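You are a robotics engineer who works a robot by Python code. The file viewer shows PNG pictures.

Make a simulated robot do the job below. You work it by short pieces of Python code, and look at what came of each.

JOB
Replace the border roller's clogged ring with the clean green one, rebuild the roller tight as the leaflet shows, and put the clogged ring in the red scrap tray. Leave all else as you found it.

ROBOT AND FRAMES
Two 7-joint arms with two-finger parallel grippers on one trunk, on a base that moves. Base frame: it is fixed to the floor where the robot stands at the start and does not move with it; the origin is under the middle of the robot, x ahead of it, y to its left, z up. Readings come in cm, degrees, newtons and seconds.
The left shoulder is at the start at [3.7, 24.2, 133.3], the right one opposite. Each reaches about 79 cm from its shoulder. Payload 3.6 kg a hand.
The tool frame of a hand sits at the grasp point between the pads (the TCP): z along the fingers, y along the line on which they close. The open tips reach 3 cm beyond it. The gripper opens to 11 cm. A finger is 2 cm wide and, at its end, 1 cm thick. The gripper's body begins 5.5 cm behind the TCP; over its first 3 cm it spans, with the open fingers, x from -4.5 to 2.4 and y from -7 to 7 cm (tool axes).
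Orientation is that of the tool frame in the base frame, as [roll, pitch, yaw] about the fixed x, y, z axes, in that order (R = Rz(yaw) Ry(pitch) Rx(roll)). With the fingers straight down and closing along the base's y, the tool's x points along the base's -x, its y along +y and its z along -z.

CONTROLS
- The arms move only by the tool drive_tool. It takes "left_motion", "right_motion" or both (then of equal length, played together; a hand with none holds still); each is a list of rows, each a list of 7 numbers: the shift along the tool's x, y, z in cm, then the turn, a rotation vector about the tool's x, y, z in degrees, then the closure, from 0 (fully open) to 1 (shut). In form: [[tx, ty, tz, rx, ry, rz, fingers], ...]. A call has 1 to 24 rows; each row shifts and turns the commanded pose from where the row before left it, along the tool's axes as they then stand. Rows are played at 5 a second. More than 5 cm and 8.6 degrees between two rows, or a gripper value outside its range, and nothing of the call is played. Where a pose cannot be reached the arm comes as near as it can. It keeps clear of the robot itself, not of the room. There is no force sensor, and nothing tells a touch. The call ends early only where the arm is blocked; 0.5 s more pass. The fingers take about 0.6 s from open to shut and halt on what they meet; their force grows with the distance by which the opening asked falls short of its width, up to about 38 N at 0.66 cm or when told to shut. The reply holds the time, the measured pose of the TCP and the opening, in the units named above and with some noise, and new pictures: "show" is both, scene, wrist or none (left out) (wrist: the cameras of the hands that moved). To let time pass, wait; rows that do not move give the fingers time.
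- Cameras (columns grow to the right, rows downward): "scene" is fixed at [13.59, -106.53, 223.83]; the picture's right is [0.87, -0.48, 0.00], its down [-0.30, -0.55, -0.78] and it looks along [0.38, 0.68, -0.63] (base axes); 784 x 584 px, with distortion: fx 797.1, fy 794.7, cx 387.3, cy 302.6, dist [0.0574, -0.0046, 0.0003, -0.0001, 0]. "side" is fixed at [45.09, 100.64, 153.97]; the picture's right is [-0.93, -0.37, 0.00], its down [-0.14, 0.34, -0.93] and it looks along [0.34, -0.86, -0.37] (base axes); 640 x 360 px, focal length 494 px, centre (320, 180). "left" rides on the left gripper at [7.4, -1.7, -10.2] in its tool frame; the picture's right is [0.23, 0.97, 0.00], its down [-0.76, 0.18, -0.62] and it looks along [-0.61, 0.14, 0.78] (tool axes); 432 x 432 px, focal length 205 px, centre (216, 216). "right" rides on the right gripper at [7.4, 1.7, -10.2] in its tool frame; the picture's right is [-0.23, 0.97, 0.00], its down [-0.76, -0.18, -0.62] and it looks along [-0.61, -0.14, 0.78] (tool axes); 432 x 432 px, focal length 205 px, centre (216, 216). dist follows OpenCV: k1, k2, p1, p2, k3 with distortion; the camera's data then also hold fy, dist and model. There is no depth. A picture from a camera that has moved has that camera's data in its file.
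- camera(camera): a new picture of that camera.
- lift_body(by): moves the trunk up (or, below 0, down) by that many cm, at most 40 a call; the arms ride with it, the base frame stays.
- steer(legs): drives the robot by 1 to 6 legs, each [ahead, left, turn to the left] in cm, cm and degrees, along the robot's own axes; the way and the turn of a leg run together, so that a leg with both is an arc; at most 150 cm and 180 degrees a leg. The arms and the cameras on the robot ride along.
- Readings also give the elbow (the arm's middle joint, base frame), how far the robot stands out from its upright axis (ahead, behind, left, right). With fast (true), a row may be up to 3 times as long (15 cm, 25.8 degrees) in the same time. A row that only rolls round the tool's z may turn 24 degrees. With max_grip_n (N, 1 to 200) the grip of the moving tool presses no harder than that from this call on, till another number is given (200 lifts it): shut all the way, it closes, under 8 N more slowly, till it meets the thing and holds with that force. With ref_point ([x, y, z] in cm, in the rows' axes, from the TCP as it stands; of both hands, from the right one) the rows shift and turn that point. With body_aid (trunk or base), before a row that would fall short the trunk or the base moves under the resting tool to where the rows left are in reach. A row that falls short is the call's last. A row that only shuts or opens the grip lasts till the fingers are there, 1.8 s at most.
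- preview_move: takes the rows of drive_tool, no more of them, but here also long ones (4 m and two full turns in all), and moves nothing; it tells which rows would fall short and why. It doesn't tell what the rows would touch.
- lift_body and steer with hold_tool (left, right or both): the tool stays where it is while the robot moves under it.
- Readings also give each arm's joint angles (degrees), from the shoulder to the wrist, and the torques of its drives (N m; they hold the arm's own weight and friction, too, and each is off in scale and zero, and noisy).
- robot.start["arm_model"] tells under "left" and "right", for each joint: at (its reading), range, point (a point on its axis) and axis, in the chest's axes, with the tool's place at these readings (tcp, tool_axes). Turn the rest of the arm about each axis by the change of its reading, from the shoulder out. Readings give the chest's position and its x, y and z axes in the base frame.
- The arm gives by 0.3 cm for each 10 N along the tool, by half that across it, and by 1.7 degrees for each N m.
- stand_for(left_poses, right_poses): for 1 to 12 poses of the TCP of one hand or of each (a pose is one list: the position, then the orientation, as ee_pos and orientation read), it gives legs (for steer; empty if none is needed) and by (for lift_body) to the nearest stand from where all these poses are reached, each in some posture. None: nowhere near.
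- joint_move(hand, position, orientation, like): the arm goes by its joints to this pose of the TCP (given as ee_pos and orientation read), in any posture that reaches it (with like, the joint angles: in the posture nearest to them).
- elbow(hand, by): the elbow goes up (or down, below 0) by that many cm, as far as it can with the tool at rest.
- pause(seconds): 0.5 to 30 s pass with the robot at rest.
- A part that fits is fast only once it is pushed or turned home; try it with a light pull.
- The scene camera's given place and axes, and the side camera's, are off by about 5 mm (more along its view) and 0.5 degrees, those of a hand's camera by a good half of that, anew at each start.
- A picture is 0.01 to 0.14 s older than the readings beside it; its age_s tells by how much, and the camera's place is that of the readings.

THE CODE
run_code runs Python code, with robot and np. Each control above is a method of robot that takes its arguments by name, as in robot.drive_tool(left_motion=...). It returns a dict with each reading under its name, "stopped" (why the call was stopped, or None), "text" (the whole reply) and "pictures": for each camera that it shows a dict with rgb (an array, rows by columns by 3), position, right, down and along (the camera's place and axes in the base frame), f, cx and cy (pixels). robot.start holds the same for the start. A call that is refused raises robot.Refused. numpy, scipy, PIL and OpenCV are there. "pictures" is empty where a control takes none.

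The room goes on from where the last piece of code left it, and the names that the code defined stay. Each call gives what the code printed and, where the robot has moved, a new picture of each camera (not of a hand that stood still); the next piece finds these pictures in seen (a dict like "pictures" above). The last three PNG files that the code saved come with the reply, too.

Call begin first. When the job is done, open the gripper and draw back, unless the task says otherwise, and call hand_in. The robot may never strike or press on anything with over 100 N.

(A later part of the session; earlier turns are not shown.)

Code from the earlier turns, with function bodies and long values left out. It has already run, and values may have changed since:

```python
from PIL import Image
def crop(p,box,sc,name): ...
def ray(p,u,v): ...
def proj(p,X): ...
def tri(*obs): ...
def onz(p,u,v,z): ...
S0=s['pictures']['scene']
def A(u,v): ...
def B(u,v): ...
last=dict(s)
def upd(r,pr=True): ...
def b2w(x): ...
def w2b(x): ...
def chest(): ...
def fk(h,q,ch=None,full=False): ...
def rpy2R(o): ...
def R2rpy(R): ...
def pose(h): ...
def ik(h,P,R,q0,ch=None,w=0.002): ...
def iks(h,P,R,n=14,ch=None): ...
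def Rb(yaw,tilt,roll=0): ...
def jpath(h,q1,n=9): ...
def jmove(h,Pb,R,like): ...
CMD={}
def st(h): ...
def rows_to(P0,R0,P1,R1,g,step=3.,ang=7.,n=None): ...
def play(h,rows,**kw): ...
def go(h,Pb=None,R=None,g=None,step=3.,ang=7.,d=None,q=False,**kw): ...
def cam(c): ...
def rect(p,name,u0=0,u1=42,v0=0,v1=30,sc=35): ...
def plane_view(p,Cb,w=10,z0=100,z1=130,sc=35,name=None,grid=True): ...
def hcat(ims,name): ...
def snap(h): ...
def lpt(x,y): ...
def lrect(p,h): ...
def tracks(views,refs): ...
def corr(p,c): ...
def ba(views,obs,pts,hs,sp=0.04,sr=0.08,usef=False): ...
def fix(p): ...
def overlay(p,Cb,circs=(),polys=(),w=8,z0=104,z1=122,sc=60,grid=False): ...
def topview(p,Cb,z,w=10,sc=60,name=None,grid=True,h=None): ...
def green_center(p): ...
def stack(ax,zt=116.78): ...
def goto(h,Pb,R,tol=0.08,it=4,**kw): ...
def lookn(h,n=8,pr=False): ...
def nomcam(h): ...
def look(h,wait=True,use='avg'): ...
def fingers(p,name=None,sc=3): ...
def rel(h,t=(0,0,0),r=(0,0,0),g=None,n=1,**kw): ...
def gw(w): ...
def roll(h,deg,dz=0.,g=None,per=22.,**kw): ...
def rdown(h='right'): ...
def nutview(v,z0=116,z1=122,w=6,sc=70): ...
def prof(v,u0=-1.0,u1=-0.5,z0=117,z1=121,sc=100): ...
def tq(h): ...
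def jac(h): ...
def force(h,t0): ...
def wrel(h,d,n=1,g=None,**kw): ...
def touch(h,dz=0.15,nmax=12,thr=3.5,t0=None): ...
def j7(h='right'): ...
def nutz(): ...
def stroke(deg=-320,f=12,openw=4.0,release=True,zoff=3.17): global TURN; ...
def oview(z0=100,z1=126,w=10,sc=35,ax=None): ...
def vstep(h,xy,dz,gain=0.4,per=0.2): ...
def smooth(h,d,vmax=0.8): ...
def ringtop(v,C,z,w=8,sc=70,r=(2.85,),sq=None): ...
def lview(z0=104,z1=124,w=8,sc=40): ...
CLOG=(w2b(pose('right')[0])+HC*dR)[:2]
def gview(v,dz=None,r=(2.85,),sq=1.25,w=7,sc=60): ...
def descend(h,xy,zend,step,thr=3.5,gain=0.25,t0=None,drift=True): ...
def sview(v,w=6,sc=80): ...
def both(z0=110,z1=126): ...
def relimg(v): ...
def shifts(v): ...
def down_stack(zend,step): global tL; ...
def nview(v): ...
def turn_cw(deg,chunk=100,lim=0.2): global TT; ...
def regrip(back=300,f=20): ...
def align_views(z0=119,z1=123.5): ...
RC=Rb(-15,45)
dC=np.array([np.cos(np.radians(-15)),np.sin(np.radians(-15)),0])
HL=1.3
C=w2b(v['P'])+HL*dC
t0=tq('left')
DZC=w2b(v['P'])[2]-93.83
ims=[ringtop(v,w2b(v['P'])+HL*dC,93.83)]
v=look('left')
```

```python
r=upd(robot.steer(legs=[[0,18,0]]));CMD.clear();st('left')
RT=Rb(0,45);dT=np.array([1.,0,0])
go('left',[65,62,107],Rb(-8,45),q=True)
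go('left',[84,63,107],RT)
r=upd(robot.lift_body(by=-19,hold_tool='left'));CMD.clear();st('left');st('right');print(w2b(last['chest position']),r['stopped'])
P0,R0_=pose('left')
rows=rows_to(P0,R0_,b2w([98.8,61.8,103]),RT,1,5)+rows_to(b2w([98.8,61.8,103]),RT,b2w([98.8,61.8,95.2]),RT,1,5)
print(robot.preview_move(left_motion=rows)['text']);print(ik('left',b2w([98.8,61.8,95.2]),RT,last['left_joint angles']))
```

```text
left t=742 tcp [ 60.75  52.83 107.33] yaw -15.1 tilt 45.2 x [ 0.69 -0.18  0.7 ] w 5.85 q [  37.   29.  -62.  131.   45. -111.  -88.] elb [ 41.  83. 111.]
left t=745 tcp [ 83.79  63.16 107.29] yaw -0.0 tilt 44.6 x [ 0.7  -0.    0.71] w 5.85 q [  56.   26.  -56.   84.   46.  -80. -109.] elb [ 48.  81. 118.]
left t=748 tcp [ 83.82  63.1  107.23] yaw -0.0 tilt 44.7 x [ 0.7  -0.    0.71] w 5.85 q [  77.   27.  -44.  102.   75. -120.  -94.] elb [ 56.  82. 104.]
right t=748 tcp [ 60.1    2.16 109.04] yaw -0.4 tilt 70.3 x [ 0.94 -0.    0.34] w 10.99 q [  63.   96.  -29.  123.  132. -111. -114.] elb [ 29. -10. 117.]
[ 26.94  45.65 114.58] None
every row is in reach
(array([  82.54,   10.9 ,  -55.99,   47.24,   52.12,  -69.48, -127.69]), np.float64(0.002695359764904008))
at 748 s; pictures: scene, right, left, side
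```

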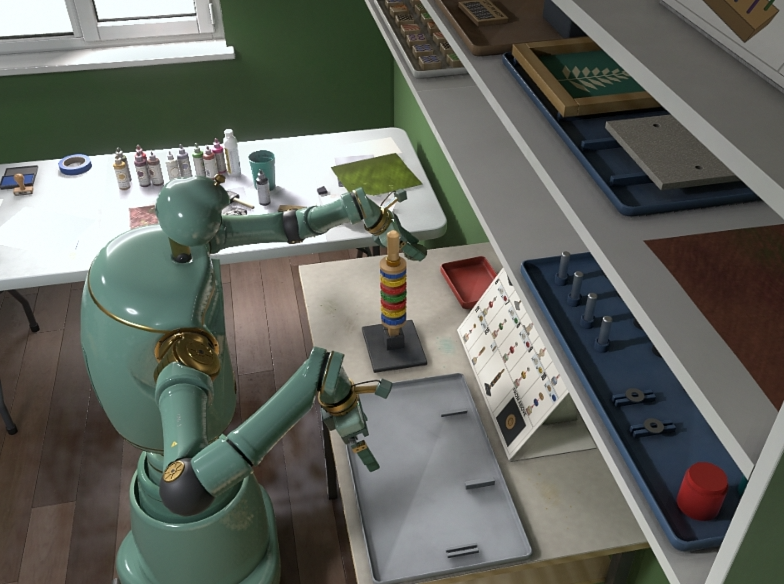

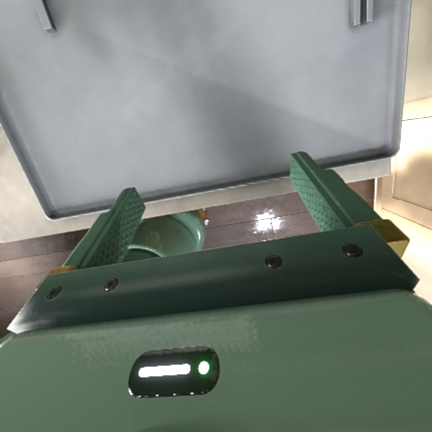

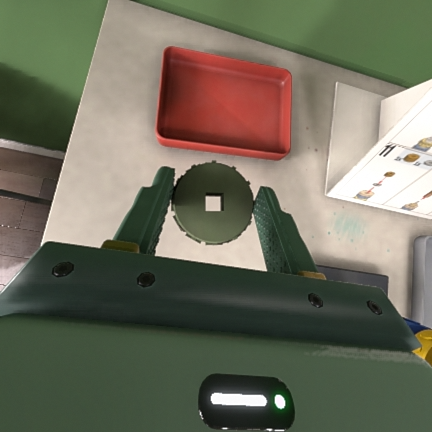

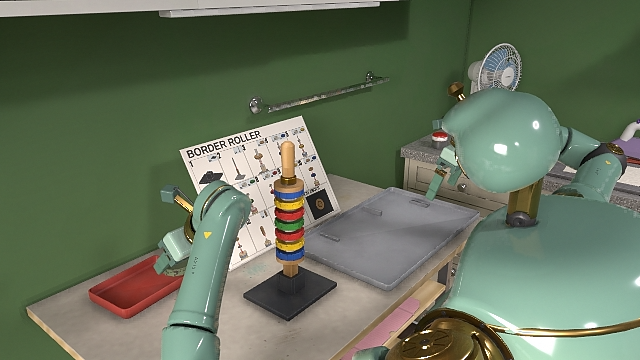

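```python
upd(robot.elbow(hand='left',by=6));CMD.clear()
go('left',[99.2,61.8,103],RT)
goto('left',[99.2,61.8,96.3],RT,step=1.2,it=2)
v=look('left');topview(v,[100.5,61.8],94.6,22,30).save('a.png')
wrel('left',[0,0,-0.4],2);print(touch('left',0.12,12,3.))
```

```text
left t=751 tcp [ 99.08  62.13 102.83] yaw 0.1 tilt 45.3 x [0.71 0.   0.7 ] w 5.85 q [  93.   13.  -64.   47.   66.  -75. -126.] elb [ 60.  74. 111.]
left t=755 tcp [99.37 61.79 96.37] yaw 0.0 tilt 44.9 x [0.71 0.   0.71] w 5.85 q [  88.   12.  -66.   45.   60.  -66. -126.] elb [ 59.  73. 109.]
0 [99.28 61.78 95.81] [ 0.4  -0.01 -0.37]
1 [99.19 61.62 95.67] [-0.44  0.07  0.17]
2 [99.1  61.67 95.55] [ 0.69 -0.5  -1.68]
3 [99.09 61.67 95.54] [-0.17 -0.26 -3.17]
True
at 758 s; pictures: scene, left, side, a.png
```

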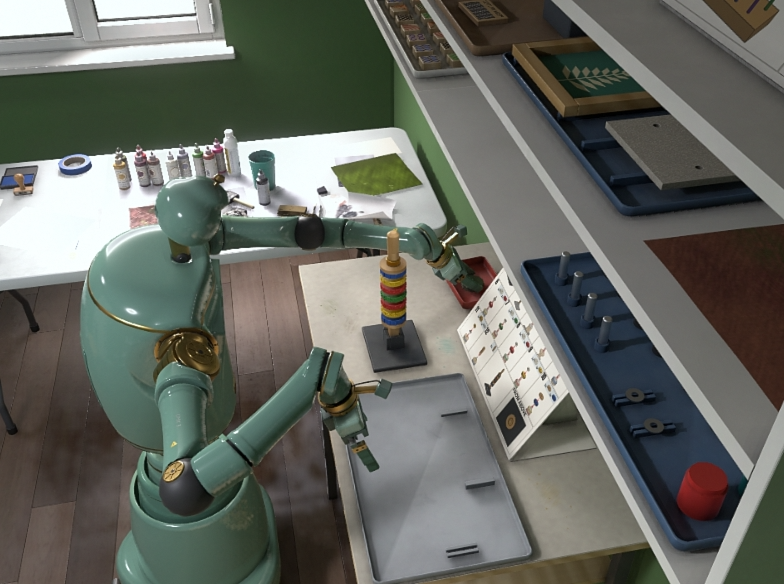

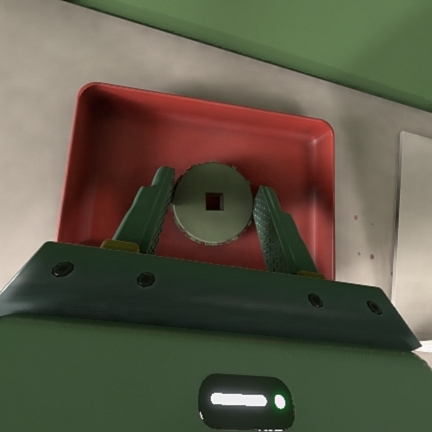

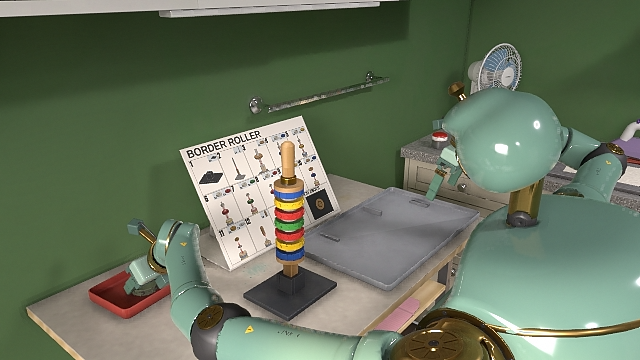

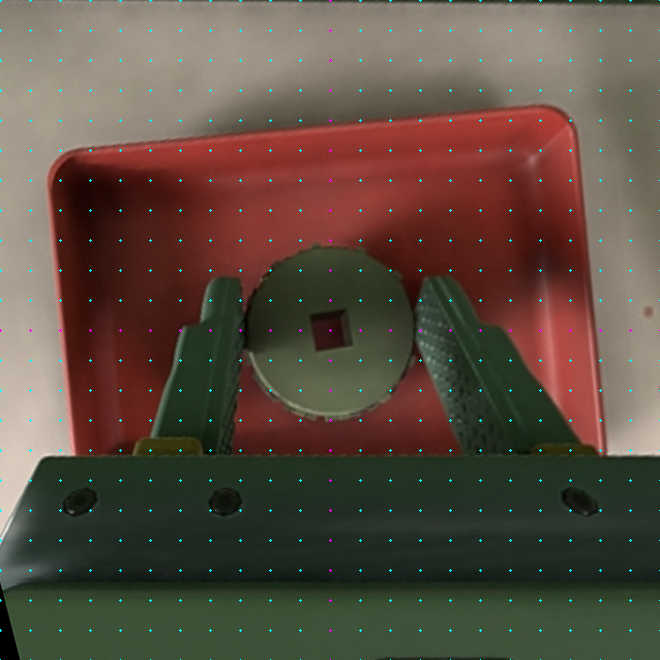

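```python
wrel('left',[0,0,0.1]);rel('left',g=gw(6.3));rel('left',g=gw(7.5))
wrel('left',[-1,0,8],5);go('left',[86,64,109],RT,g=0);vF=look('left')
r=upd(robot.lift_body(by=19,hold_tool='left'));CMD.clear()
go('left',[68,70,118],Rb(-15,35));st('right')
upd(robot.pause(seconds=2))
sc=cam('scene');sd=cam('side')
crop(vF,(80,0,380,220),3,'a.png')
hcat([Image.fromarray(x['rgb']).crop((320,210,600,584)).resize((700,935),Image.LANCZOS) for x in(S0,sc)],'b.png')
```

```text
left t=762 tcp [ 86.14  64.06 109.17] yaw 0.1 tilt 44.7 x [ 0.7  -0.    0.71] w 11.0 q [  92.   34.  -62.   95.   80. -104.  -96.] elb [ 56.  85. 112.]
left t=768 tcp [ 67.81  69.82 117.92] yaw -15.2 tilt 35.0 x [ 0.56 -0.14  0.82] w 11.0 q [  62.   68.  -66.  132.   54.  -68. -103.] elb [ 37.  98. 128.]
right t=768 tcp [ 60.04   2.06 128.02] yaw -0.4 tilt 70.3 x [ 0.94 -0.    0.34] w 10.99 q [  59.   80.  -28.  114.  131. -127. -106.] elb [ 31.  -9. 132.]
at 770 s; pictures: scene, right, left, side, a.png, b.png
```

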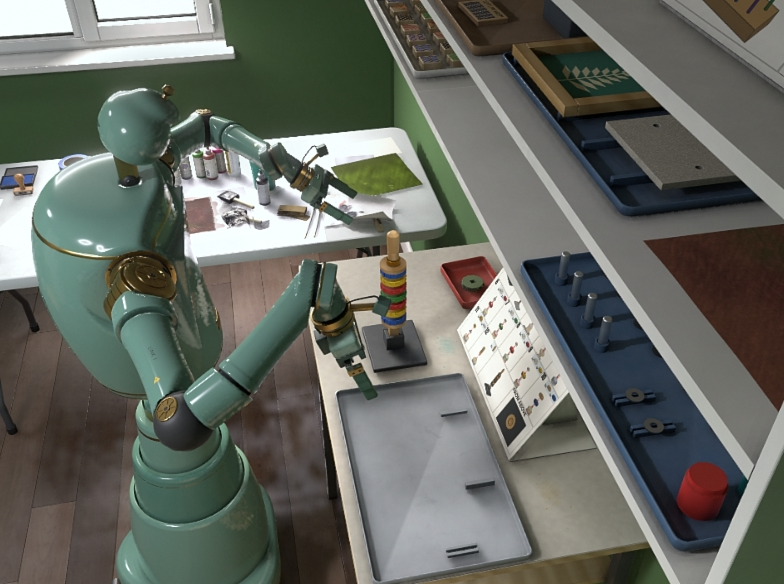

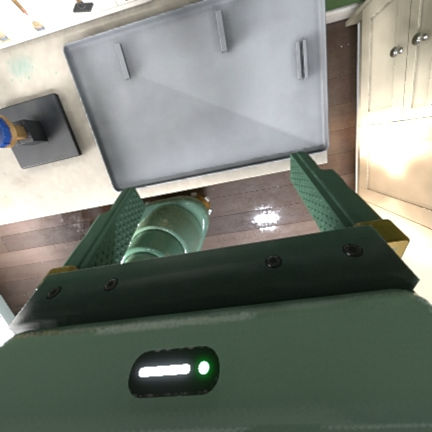

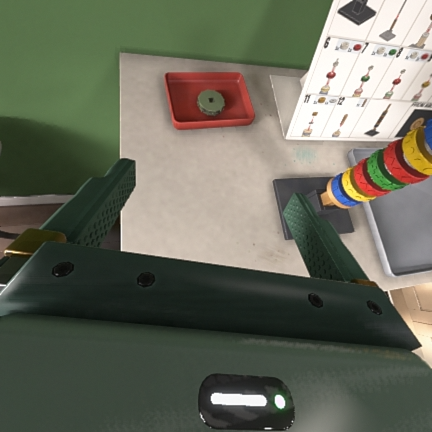

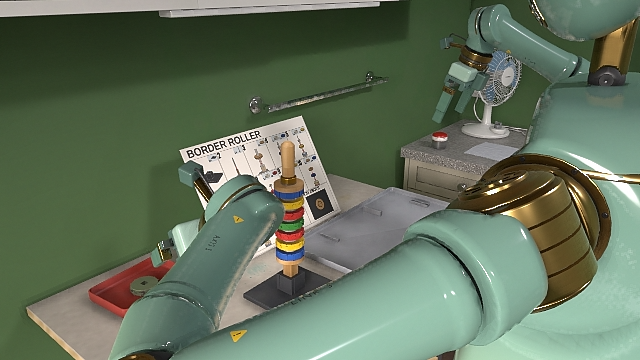

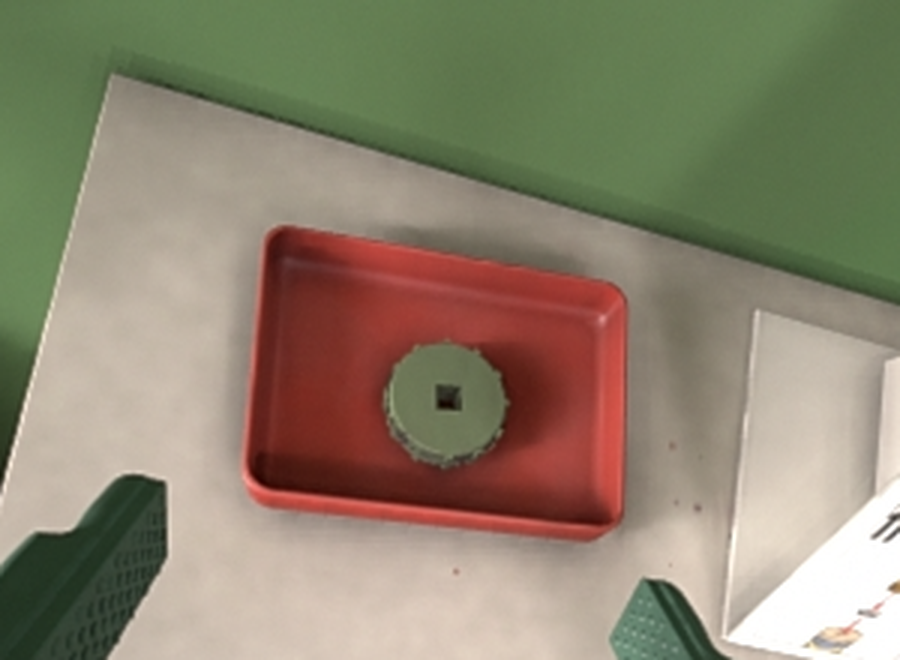

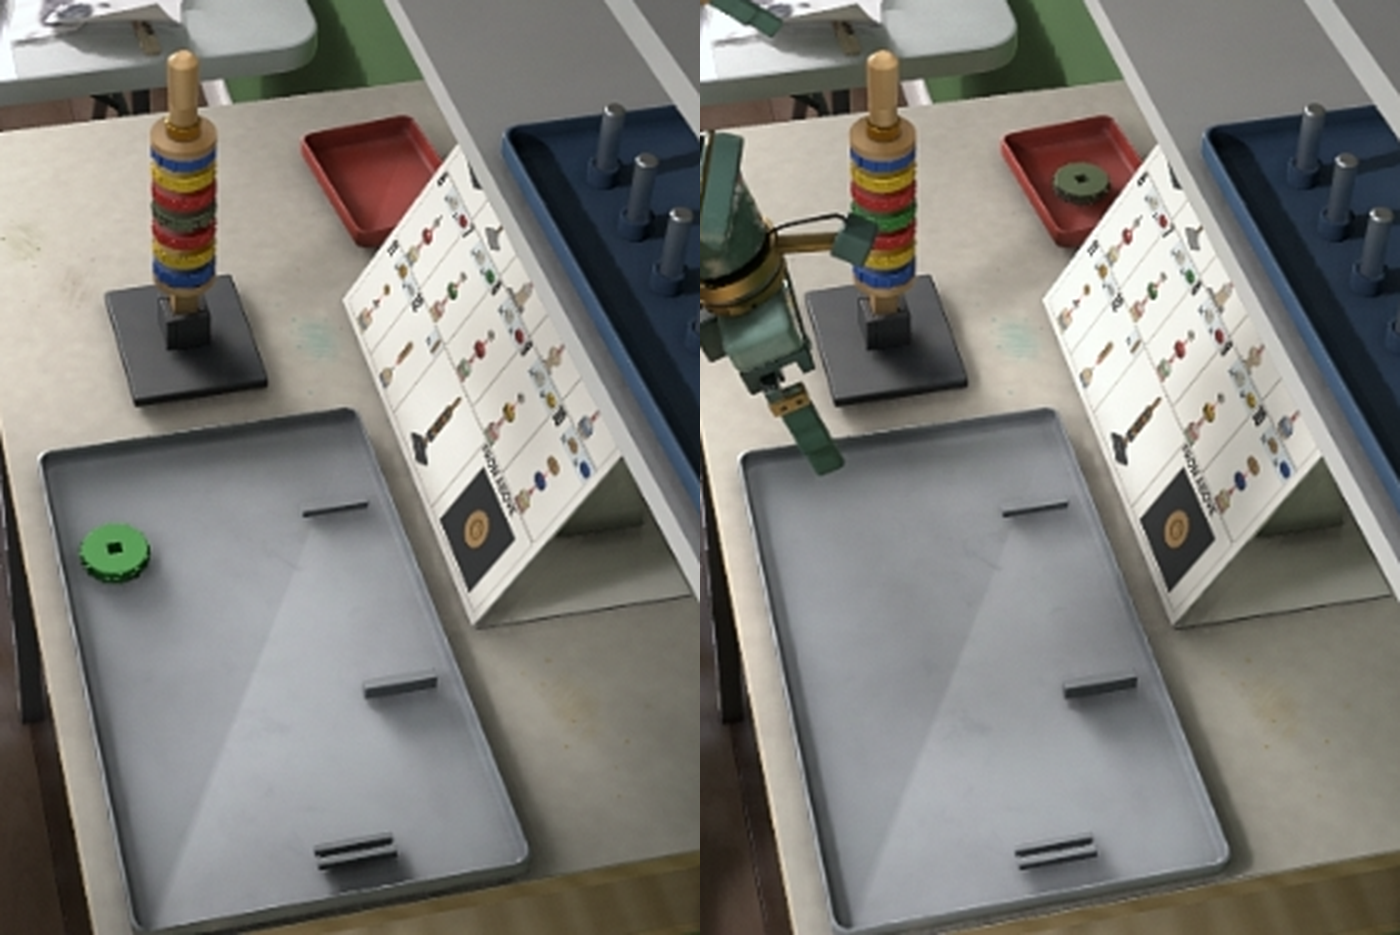

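Request:
hand_in()

```text
Handed in.
```

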